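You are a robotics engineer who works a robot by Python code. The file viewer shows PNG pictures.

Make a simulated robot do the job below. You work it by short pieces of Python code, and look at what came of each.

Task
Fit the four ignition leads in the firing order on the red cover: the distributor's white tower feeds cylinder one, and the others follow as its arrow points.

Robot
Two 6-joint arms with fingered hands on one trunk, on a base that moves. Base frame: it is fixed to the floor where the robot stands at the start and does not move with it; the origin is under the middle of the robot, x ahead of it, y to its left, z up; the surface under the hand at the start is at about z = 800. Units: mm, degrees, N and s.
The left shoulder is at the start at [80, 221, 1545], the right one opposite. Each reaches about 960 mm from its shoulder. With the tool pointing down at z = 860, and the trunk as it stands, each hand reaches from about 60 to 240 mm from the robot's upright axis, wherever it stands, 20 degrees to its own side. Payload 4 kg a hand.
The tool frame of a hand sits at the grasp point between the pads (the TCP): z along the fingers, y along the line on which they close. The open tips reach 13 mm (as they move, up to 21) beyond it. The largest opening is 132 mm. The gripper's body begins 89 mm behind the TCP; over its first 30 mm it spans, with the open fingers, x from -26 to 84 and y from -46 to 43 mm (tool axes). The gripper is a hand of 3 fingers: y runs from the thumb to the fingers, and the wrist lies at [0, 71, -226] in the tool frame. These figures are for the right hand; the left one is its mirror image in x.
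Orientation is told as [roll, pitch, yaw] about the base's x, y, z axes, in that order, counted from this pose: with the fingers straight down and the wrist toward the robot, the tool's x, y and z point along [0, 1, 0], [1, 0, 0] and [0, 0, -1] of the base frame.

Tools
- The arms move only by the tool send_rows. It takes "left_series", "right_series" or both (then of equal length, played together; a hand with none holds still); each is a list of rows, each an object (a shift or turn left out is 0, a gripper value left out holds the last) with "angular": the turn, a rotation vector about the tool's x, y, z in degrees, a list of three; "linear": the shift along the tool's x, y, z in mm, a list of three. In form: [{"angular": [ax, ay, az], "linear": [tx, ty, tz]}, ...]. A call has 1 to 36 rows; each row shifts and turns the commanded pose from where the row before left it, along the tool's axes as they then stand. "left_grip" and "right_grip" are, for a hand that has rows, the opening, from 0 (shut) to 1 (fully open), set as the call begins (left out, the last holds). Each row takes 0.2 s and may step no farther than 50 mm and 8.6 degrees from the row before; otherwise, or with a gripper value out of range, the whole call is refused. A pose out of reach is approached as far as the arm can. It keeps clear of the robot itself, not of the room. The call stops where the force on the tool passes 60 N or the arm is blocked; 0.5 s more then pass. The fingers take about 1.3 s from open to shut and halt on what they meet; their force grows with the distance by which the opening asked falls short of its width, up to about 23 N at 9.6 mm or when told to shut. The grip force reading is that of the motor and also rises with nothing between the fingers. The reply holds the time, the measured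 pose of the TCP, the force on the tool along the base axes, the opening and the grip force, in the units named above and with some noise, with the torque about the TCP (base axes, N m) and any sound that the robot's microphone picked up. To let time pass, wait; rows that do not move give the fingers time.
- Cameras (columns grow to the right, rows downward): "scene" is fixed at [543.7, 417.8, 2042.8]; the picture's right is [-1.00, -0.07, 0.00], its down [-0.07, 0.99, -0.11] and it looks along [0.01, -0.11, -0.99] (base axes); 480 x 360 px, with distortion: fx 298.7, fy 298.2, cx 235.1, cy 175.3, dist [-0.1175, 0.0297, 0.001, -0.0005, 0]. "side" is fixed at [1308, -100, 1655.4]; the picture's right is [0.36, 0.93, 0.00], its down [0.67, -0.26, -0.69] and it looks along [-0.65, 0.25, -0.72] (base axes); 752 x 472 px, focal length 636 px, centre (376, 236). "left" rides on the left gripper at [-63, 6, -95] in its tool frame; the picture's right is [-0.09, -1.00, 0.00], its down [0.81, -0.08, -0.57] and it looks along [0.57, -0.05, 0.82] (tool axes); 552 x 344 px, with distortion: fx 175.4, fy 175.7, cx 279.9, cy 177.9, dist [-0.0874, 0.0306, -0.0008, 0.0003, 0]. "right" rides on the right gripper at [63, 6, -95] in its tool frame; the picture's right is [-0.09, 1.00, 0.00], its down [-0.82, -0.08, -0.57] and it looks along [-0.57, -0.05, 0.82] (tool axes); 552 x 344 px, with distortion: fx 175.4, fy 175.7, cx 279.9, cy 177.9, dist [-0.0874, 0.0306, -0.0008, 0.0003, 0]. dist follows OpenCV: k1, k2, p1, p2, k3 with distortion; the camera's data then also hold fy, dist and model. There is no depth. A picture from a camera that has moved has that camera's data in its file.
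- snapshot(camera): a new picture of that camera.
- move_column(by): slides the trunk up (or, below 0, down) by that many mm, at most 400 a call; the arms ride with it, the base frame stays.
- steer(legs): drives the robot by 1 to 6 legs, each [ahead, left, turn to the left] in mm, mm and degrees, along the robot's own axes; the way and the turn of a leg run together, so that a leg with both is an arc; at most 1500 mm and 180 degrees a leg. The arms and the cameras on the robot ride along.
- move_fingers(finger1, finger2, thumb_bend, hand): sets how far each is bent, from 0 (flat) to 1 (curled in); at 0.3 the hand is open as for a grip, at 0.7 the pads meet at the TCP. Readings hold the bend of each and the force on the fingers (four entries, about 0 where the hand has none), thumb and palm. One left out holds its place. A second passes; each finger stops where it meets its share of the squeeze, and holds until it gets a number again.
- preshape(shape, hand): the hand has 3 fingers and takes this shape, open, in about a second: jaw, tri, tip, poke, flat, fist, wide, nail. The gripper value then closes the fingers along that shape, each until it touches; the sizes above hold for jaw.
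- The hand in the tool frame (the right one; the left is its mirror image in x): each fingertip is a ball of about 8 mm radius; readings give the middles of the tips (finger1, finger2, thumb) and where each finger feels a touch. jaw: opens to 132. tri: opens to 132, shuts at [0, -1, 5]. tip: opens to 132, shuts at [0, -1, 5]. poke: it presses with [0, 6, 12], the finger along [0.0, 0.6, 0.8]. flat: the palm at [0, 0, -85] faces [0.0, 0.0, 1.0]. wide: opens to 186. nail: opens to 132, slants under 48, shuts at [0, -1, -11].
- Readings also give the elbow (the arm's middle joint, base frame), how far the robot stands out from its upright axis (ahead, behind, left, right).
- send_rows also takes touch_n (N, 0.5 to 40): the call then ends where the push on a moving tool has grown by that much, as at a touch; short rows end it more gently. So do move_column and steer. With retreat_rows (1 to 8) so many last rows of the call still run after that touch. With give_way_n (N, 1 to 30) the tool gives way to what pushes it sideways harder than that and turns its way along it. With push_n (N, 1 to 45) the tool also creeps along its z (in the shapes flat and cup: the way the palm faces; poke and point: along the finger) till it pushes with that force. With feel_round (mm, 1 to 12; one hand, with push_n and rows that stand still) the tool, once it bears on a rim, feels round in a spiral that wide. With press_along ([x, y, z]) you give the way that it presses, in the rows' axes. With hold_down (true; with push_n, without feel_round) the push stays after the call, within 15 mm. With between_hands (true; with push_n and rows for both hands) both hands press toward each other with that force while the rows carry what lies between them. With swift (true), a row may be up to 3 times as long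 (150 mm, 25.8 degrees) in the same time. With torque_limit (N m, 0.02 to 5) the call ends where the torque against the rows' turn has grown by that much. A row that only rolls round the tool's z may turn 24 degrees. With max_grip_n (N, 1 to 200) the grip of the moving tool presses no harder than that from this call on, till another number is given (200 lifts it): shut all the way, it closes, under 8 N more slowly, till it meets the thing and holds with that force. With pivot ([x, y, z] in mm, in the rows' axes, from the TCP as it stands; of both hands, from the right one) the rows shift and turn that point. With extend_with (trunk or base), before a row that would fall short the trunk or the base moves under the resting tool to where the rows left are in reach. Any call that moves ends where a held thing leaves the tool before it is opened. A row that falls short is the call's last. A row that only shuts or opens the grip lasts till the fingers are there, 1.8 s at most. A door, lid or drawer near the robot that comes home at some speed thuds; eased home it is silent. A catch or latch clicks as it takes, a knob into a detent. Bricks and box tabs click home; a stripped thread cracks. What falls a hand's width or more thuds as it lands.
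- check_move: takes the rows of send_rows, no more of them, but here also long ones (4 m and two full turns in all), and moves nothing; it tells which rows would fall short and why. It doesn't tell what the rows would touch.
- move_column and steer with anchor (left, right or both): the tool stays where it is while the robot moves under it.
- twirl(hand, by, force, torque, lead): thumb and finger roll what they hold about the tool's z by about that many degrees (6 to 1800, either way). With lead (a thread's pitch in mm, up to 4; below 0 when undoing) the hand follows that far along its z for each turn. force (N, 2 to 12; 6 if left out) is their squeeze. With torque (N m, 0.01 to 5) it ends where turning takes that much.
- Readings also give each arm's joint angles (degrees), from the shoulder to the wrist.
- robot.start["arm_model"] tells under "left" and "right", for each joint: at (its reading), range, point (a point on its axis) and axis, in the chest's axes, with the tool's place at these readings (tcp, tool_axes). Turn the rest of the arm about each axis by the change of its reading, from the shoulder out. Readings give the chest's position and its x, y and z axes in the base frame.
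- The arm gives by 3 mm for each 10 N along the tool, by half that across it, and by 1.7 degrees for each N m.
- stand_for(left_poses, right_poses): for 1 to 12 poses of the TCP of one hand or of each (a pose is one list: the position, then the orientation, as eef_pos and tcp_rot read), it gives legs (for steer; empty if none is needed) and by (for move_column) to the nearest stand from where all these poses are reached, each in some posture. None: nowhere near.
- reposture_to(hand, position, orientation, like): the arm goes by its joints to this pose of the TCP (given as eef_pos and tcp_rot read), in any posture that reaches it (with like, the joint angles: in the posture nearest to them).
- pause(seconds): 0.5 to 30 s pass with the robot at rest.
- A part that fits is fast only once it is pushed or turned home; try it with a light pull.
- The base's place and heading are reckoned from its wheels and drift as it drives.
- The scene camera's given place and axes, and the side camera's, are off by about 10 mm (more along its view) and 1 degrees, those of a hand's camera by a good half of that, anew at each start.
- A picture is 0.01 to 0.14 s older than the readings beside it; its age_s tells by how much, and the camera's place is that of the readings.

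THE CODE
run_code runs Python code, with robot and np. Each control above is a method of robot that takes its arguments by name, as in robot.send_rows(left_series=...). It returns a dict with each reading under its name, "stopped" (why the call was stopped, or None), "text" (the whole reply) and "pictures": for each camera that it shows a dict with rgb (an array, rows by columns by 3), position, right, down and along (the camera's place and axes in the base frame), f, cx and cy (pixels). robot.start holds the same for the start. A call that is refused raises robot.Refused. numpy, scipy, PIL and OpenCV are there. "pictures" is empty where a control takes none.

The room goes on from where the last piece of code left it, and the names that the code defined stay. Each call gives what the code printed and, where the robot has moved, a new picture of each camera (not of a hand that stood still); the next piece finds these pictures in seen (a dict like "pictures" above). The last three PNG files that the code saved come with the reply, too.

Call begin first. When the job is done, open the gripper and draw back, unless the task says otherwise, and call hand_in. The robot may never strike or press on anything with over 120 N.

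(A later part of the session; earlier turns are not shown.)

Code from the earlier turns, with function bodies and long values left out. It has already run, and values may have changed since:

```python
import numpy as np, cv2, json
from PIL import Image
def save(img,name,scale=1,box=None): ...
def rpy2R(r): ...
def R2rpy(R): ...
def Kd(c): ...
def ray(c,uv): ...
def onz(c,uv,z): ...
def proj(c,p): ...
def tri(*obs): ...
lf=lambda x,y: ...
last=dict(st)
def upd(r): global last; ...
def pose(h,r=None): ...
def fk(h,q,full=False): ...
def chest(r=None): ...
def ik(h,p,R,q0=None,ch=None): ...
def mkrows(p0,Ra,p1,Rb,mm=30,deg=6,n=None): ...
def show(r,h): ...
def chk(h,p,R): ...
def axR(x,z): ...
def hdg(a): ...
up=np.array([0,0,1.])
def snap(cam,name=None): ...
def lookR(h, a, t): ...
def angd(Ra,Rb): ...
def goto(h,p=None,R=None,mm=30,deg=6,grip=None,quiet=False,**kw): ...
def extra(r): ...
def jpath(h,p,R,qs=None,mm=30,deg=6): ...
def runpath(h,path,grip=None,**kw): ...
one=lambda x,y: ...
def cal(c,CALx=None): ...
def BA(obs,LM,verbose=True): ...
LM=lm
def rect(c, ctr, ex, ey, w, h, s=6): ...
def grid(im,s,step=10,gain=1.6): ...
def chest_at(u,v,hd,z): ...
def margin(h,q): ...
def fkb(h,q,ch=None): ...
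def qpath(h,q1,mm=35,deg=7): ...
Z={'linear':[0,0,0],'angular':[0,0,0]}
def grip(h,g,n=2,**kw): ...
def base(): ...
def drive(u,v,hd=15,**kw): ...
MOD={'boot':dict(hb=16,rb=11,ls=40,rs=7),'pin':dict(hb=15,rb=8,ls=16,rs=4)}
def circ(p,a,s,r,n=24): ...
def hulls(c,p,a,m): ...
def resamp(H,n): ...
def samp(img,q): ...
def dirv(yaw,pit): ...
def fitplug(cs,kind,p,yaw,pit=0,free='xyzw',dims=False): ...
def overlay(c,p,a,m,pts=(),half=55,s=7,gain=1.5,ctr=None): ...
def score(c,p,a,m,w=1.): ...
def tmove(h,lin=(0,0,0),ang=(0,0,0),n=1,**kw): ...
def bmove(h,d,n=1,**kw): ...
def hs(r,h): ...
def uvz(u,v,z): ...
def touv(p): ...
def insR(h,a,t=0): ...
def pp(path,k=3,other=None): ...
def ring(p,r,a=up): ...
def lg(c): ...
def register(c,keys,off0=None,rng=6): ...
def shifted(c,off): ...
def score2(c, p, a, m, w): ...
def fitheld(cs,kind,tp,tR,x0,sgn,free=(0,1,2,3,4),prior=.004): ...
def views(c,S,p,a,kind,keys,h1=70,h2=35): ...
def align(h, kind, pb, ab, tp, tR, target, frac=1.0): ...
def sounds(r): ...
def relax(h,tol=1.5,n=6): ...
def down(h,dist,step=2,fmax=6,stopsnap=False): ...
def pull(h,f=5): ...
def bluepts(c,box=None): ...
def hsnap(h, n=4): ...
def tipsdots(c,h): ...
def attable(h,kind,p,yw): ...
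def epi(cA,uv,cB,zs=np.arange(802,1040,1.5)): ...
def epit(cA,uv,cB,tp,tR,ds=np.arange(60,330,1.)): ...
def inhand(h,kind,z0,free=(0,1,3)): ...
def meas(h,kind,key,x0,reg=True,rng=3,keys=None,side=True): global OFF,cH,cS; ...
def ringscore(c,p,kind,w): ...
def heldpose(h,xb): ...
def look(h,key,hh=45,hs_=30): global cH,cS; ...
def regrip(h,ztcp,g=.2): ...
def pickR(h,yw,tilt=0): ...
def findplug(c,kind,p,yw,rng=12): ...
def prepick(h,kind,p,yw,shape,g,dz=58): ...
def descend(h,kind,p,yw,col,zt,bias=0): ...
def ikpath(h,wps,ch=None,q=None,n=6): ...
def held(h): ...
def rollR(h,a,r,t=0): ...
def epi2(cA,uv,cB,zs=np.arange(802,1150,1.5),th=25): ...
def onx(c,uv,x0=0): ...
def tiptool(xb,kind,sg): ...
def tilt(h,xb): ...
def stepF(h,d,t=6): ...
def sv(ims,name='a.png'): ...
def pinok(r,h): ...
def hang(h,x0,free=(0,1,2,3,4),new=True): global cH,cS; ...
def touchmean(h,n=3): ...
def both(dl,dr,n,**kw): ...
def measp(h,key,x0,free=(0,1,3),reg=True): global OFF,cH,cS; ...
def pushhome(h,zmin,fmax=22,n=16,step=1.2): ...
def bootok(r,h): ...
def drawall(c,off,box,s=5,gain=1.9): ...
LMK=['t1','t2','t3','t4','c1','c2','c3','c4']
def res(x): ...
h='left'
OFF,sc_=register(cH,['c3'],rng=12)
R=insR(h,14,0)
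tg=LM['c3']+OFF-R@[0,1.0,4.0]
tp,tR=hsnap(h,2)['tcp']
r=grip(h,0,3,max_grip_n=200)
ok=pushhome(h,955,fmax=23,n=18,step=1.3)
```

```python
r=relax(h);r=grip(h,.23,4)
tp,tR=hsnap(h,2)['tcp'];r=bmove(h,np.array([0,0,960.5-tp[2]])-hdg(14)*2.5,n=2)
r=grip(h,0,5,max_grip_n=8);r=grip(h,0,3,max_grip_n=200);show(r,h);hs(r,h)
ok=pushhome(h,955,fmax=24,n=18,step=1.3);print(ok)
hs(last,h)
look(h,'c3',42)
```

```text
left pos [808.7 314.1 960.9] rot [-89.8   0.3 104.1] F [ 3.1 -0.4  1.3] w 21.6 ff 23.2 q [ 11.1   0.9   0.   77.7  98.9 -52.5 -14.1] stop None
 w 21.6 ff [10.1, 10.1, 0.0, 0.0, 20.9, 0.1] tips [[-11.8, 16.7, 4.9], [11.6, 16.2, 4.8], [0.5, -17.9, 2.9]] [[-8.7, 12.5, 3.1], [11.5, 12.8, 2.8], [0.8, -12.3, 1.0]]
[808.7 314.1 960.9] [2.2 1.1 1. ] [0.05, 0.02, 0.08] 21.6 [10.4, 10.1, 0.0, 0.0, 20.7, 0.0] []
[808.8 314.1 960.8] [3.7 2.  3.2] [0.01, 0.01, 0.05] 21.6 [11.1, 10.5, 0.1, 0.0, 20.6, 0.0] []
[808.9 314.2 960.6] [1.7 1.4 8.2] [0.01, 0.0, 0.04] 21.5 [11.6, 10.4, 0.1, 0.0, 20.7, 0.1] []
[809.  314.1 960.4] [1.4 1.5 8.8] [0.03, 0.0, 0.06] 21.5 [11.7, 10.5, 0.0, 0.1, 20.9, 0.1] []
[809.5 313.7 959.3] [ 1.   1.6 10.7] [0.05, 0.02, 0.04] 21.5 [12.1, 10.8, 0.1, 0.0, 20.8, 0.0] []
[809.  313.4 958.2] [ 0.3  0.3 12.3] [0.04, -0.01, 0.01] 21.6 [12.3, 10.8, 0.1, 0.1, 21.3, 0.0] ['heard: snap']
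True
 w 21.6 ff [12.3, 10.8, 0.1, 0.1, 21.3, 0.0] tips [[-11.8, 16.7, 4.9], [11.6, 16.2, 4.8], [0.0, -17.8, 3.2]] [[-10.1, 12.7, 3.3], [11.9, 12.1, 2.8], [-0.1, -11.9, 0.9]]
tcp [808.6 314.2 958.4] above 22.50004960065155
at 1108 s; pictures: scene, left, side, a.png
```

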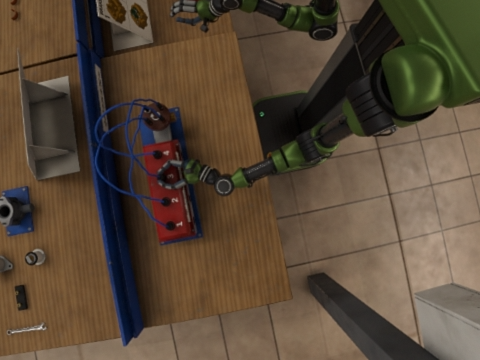

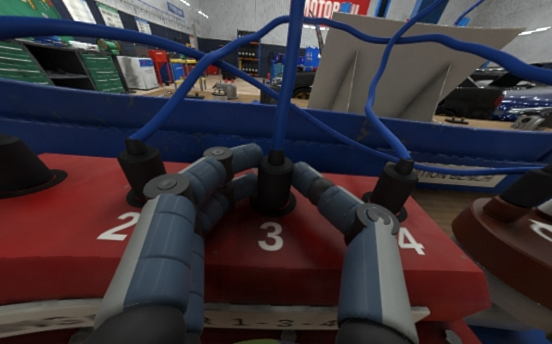

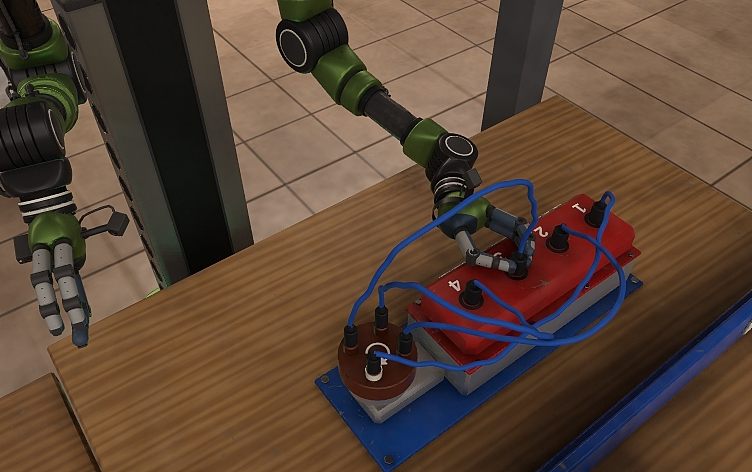

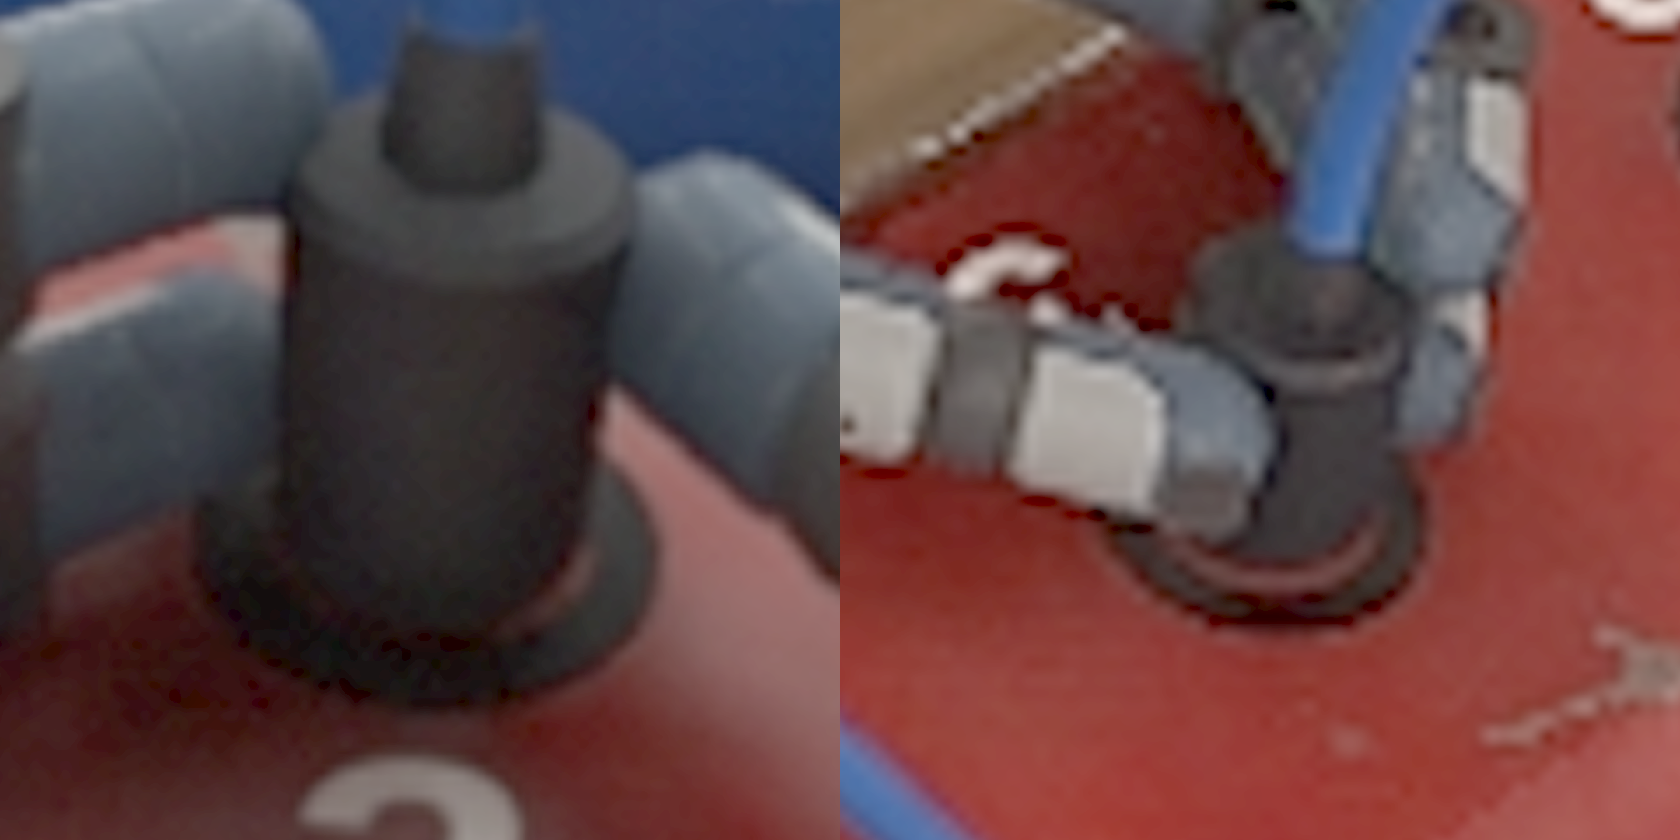

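```python
r=down(h,6,step=1,fmax=19)
r=relax(h);r=pull(h,5);r=relax(h)
r=grip(h,.28,4)
r=bmove(h,[0,0,8],n=2)
r=tmove(h,[0,0,-50],n=5,touch_n=5);show(r,h)
r=goto(h,uvz(760,60,1005),insR(h,14,0),mm=12,touch_n=5)
cH=hsnap(h,4);cS=cal(snap('side'))
save(np.clip((cH['rgb']/255.)**(1/1.5)*255,0,255).astype('u1'),'a.png',3)
save(np.clip((cS['rgb']/255.)**(1/1.4)*255,0,255).astype('u1'),'b.png',5,box=(320,150,660,420))
```

```text
[808.9 313.4 958. ] [ 0.9  1.  11.9] [0.06, -0.03, 0.0] 21.6 [12.4, 10.8, 0.0, 0.1, 21.2, 0.0] []
[810.5 313.6 956.4] [ 1.4 -0.6 14. ] [0.03, -0.03, 0.0] 21.6 [12.4, 10.5, 0.0, 0.0, 21.4, 0.0] []
[810.4 313.6 956.4] [ 1.6  0.7 13.9] [0.01, -0.02, 0.04] 21.6 [12.6, 10.9, 0.0, 0.0, 21.3, 0.0] []
[810.5 313.6 956.2] [ 0.8  1.4 17. ] [0.01, -0.03, -0.02] 21.5 [13.0, 10.8, 0.1, 0.0, 20.9, 0.1] []
[810.6 313.5 956.1] [ 0.5  1.7 18.7] [0.03, -0.02, 0.01] 21.5 [13.2, 10.9, 0.0, 0.1, 20.6, 0.0] []
[810.7 313.4 955.9] [-0.2  0.3 19.3] [0.01, -0.02, -0.01] 21.6 [12.1, 11.4, 0.1, 0.1, 20.2, 0.1] []
pull [809.9 314.5 958.9] [ 0.9 -0.1 -2.3] ['left_mean force: [0.54, -0.89, -0.91]', 'right_mean force: [0.08, 0.0, -0.12]']
pull [810.  314.8 959.3] [-0.1 -1.3 -5.6] ['left_mean force: [0.02, -1.22, -4.9]', 'right_mean force: [0.31, -0.03, 0.28]']
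left pos [761.4 301.7 966.7] rot [-89.8   0.2 103.9] F [-0.8 -0.1  0.6] w 36.5 ff 0.0 q [ 12.8  -6.7   0.   86.9  97.2 -54.  -11.8] stop None
left pos [ 717.6  254.5 1004.4] rot [-89.8   0.1 103.9] F [ 1.3  0.3 -1.4] w 36.5 ff 0.1 q [  8.1 -16.9   0.  102.4  93.9 -48.8  -5.7] stop None
at 1129 s; pictures: scene, left, side, a.png, b.png
```

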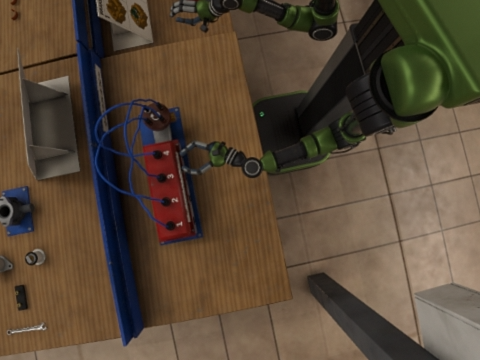

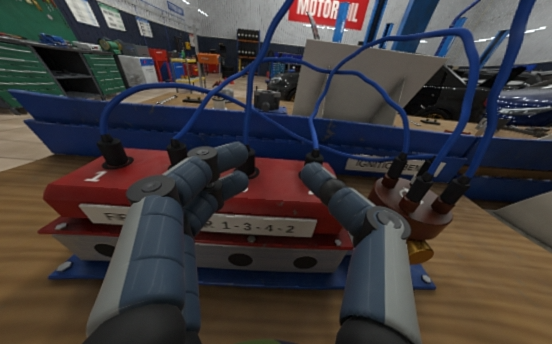

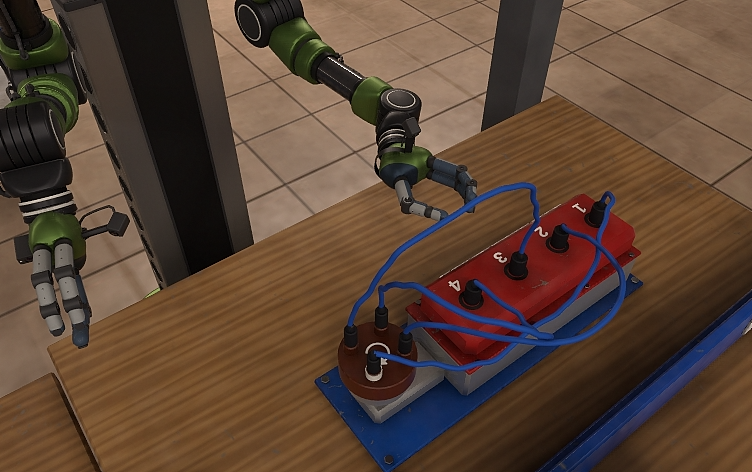

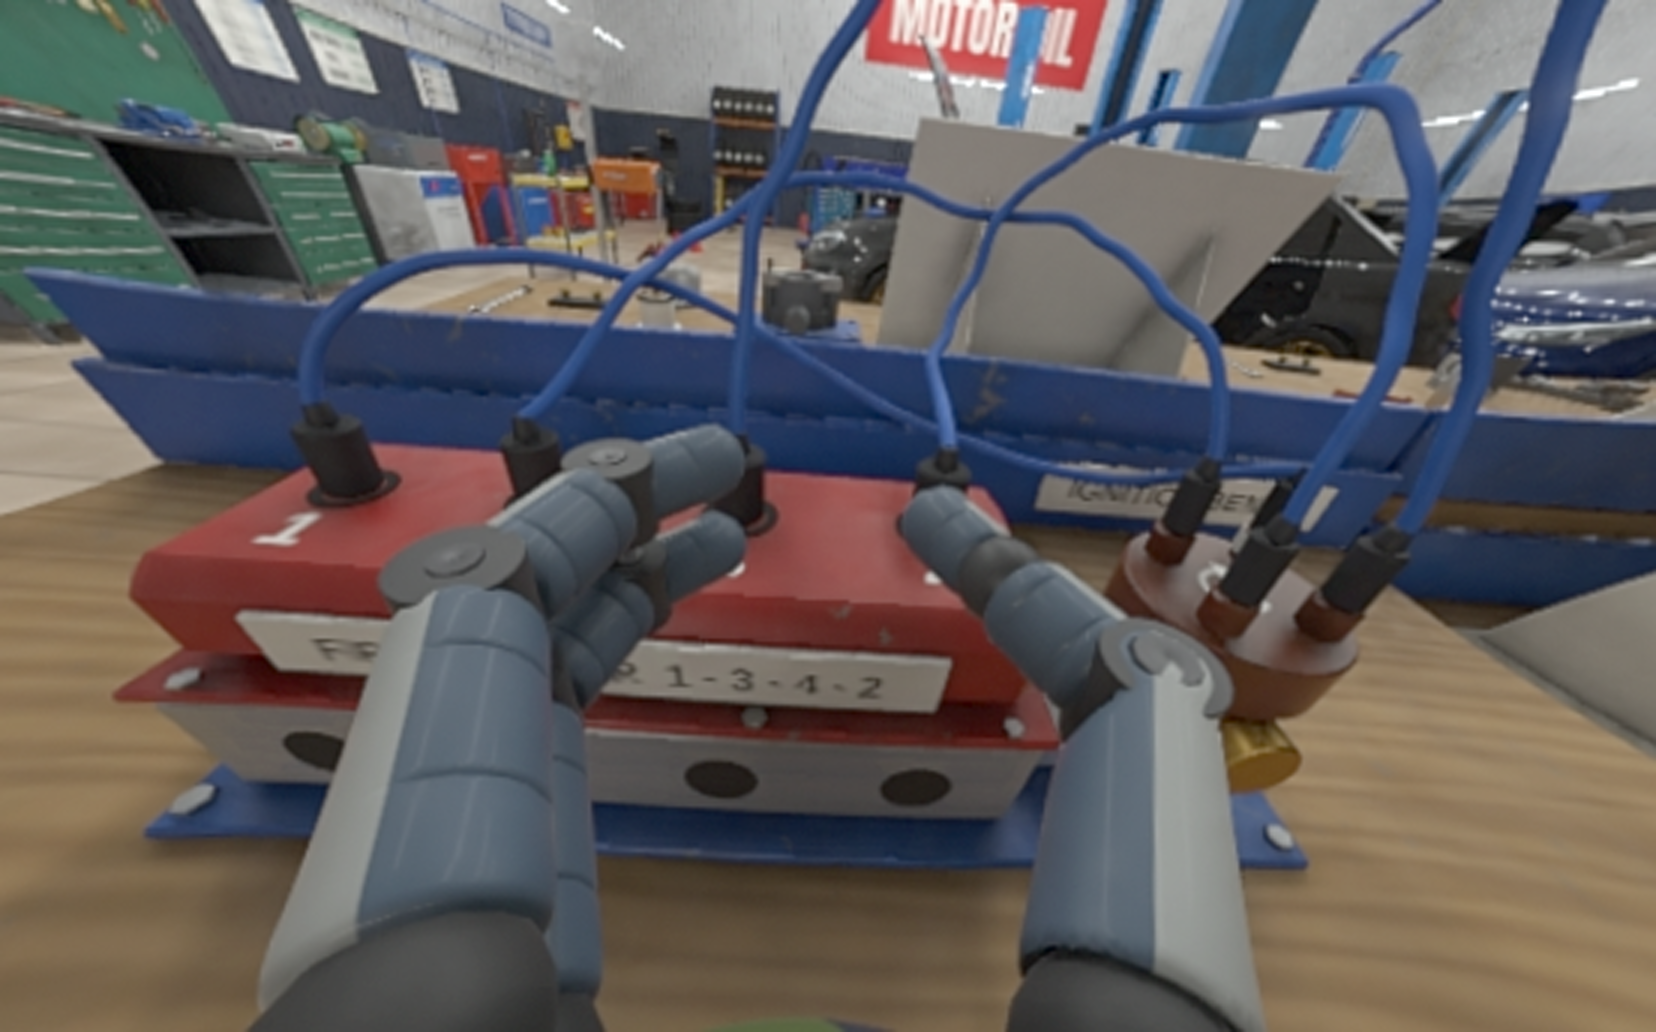

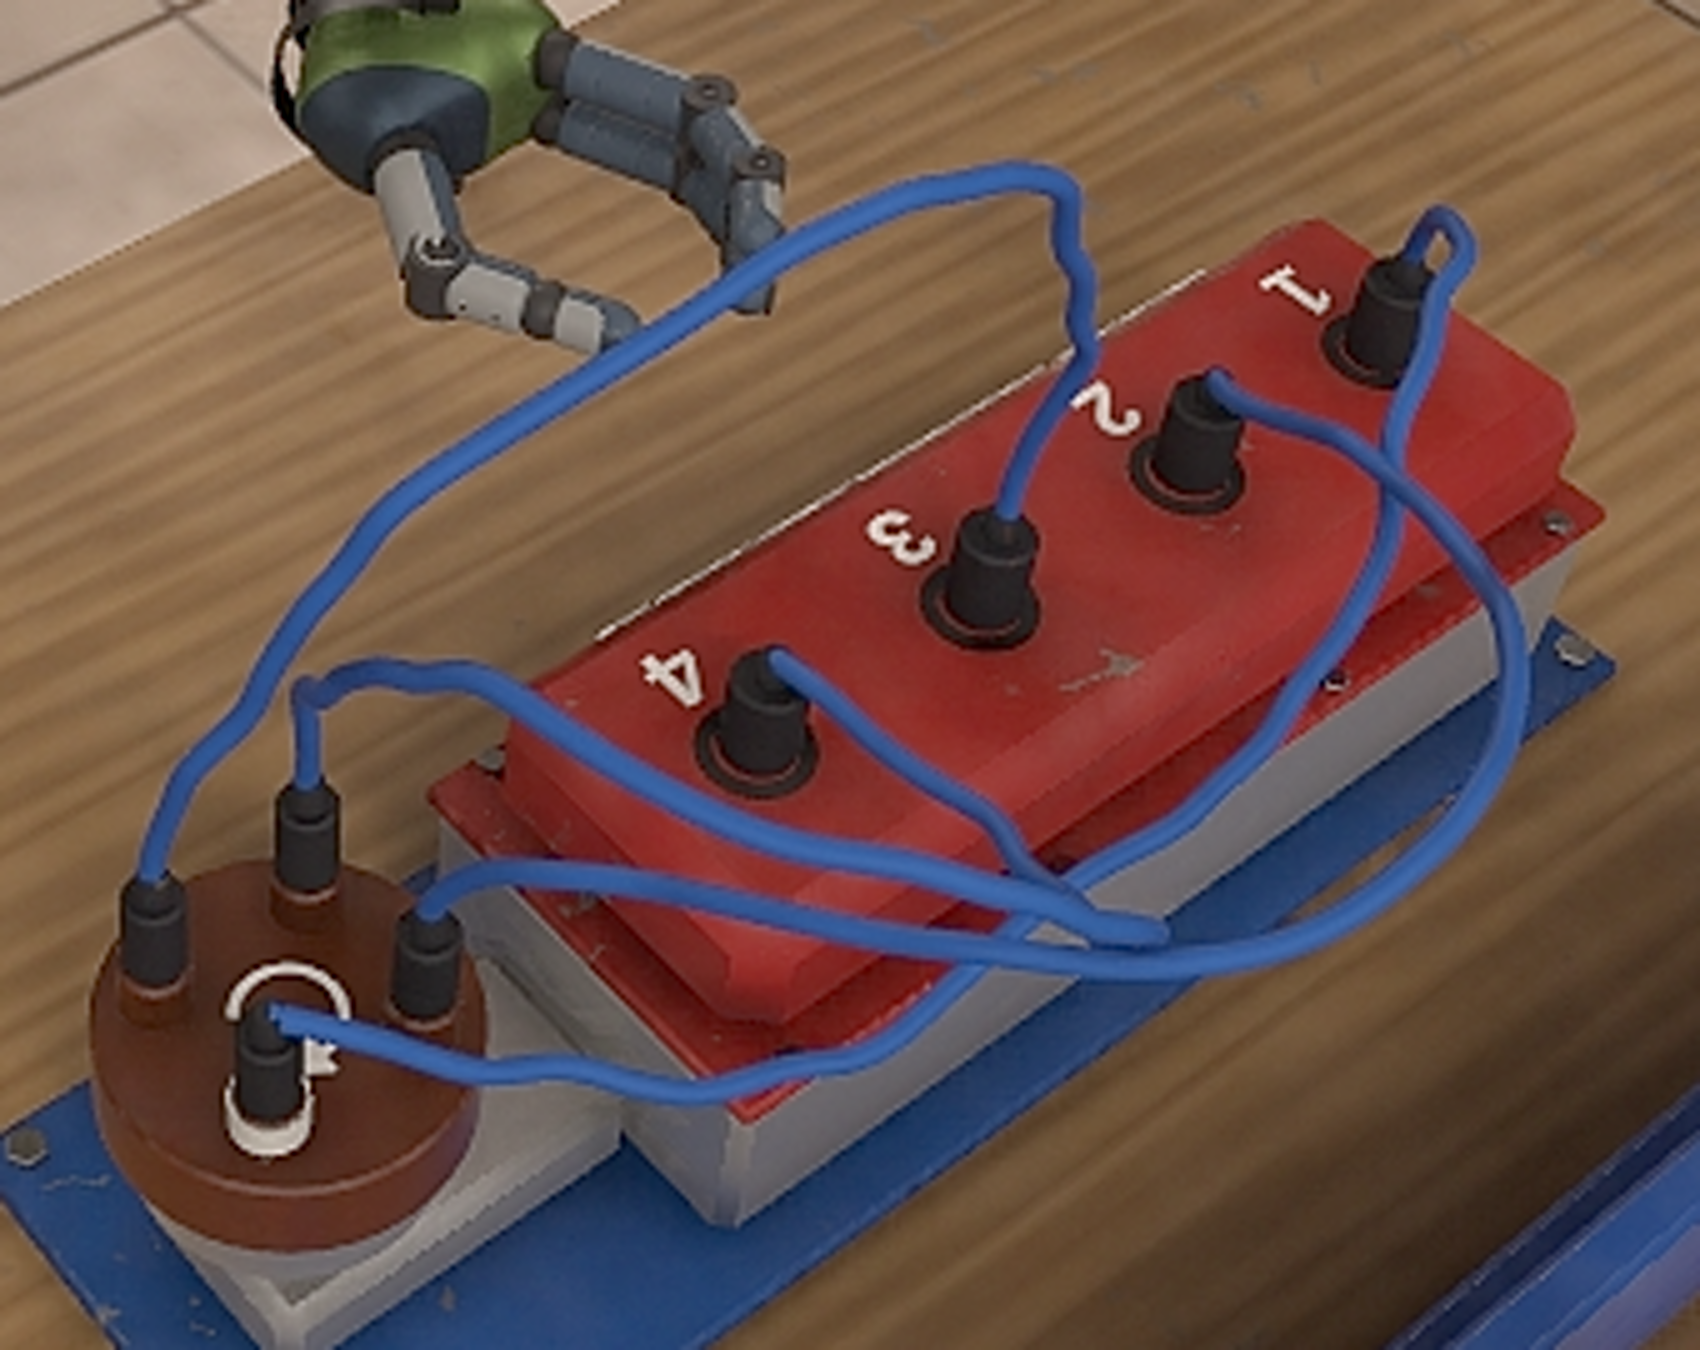

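```python
r=goto(h,uvz(690,70,1040),insR(h,14,0),mm=20)
r=upd(robot.move_column(by=130))
path=qpath(h,[5,-20,0,135,0,-80,0]);r=runpath(h,path)
r=drive(60,-60,hd=base()[2])
r=upd(robot.send_rows(left_series=[Z]*5,right_series=[Z]*5,left_grip=1.,right_grip=1.))
r=upd(robot.pause(seconds=8));print(sounds(r));show(r,'left');show(r,'right')
ims=[snap('side') for i in range(4)];cS=dict(ims[0]);cS['rgb']=np.clip(np.mean([i['rgb'] for i in ims],0)+.5,0,255).astype('u1');cS=cal(cS)
tiles=[]
for k in LMK:
    kind='pin' if k[0]=='t' else 'boot';m=MOD[kind]
    zs=np.arange(-3,8,.25);sc=[score2(cS,LM[k]+[0,0,m['hb']+z],-up,m,1.) for z in zs]
    print(k,'best gap mm',zs[int(np.argmax(sc))])
    tiles.append(overlay(cS,LM[k]+[0,0,12],up,None,half=21,s=10,ctr=proj(cS,LM[k]+[0,0,12]),gain=1.9))
Image.fromarray(np.vstack([np.hstack(tiles[:4]),np.hstack(tiles[4:])])).save('a.png')
```

```text
left pos [ 650.9  243.1 1039.3] rot [-90.3  -0.2 103.9] F [ 0.   0.4 -0.4] w 36.5 ff 0.1 q [ 12.8 -27.6   0.  115.3  91.8 -53.4  -3.3] stop None
left pos [ 643.5  310.8 1188.9] rot [  0.3 -75.   19. ] F [-0.3 -0.6  0.4] w 36.5 ff 0.0 q [  5.1 -20.6   0.  135.5   0.  -79.9  -0.2] stop None
base [ 74.1 -45.6  14.6] uv 60 -63 None []
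['left_mean force: [-0.01, 0.1, 0.0]', 'right_mean force: [-0.01, 0.03, -0.04]']
left pos [ 502.9  332.3 1190.6] rot [  0.3 -75.   19.2] F [-0.2  0.2 -0.8] w 131.0 ff 0.1 q [  5.  -20.6   0.  135.5   0.  -79.9  -0.1] stop None
right pos [ 639.2 -243.6 1188.8] rot [  0.9 -74.8  -1.3] F [ 0.   0.2 -0.3] w 132.1 ff 0.1 q [ 15.8 -20.2   0.  135.3   0.7 -80.3  -0.7] stop None
t1 best gap mm 4.0
t2 best gap mm 0.0
t3 best gap mm 1.5
t4 best gap mm 3.5
c1 best gap mm 0.5
c2 best gap mm 2.25
c3 best gap mm 1.5
c4 best gap mm 2.75
at 1148 s; pictures: scene, right, left, side, a.png
```

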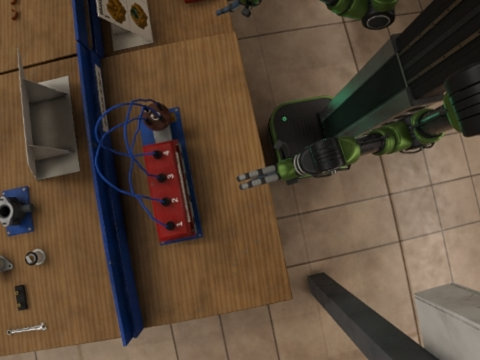

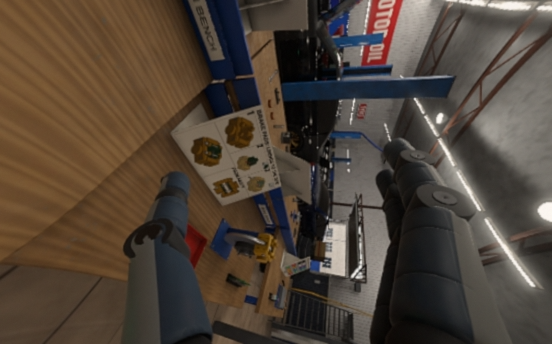

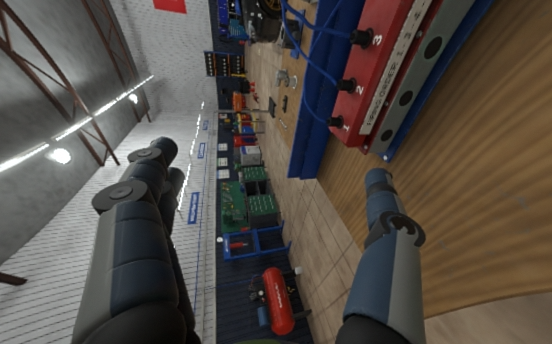

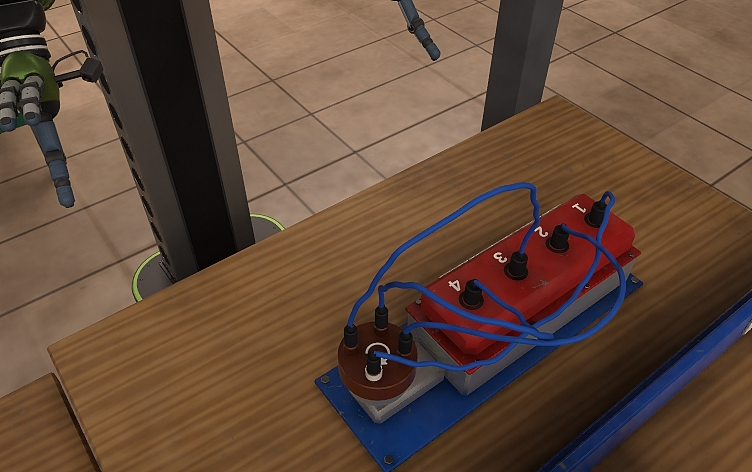

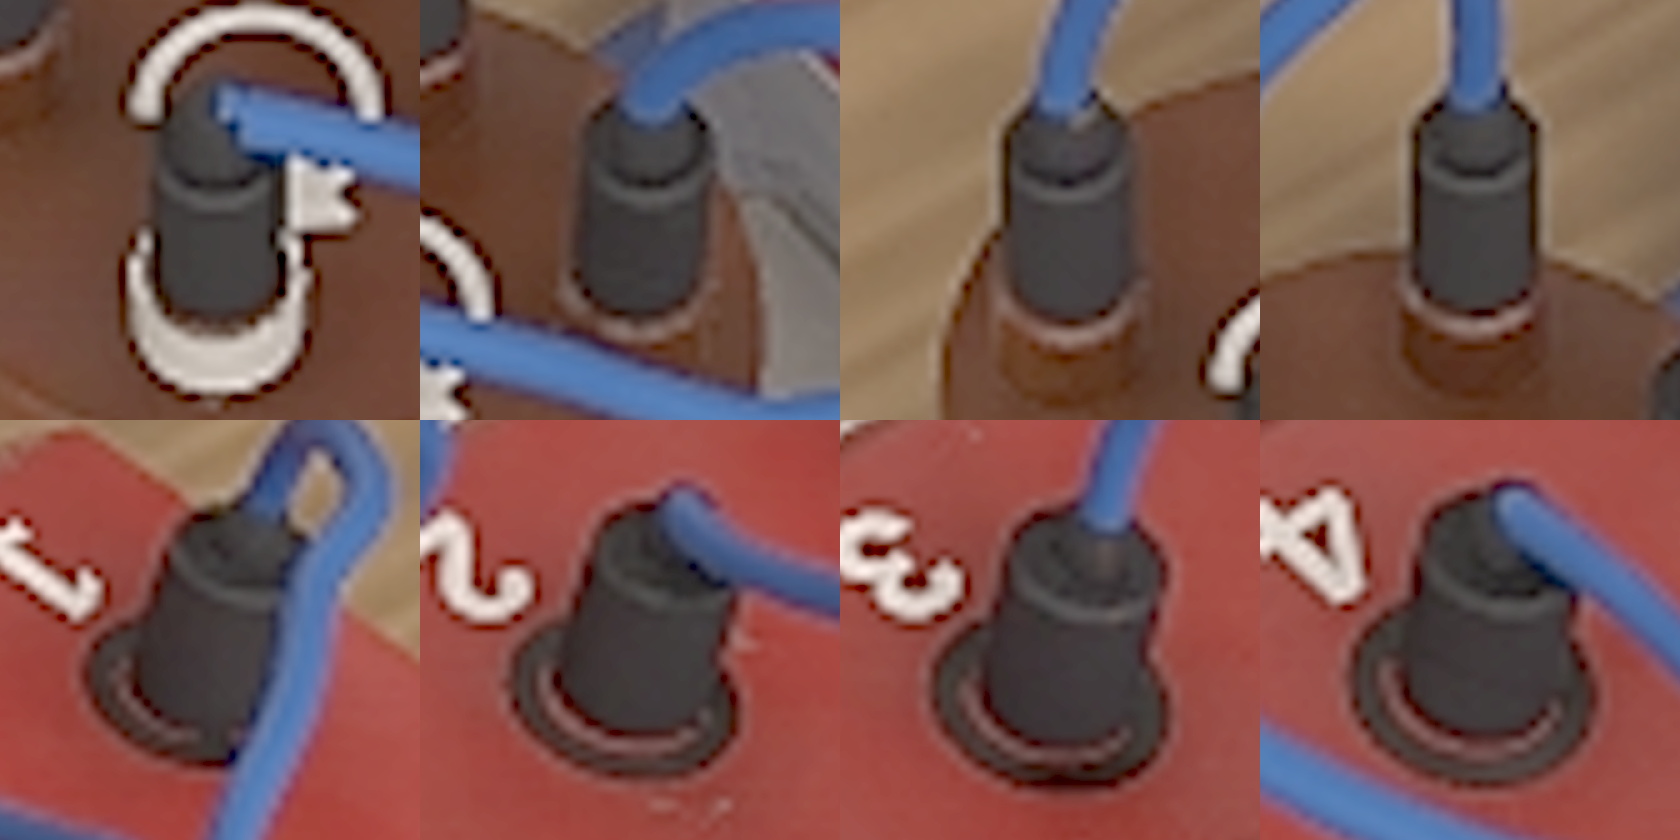

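Request:
hand_in()

```text
Handed in.
```

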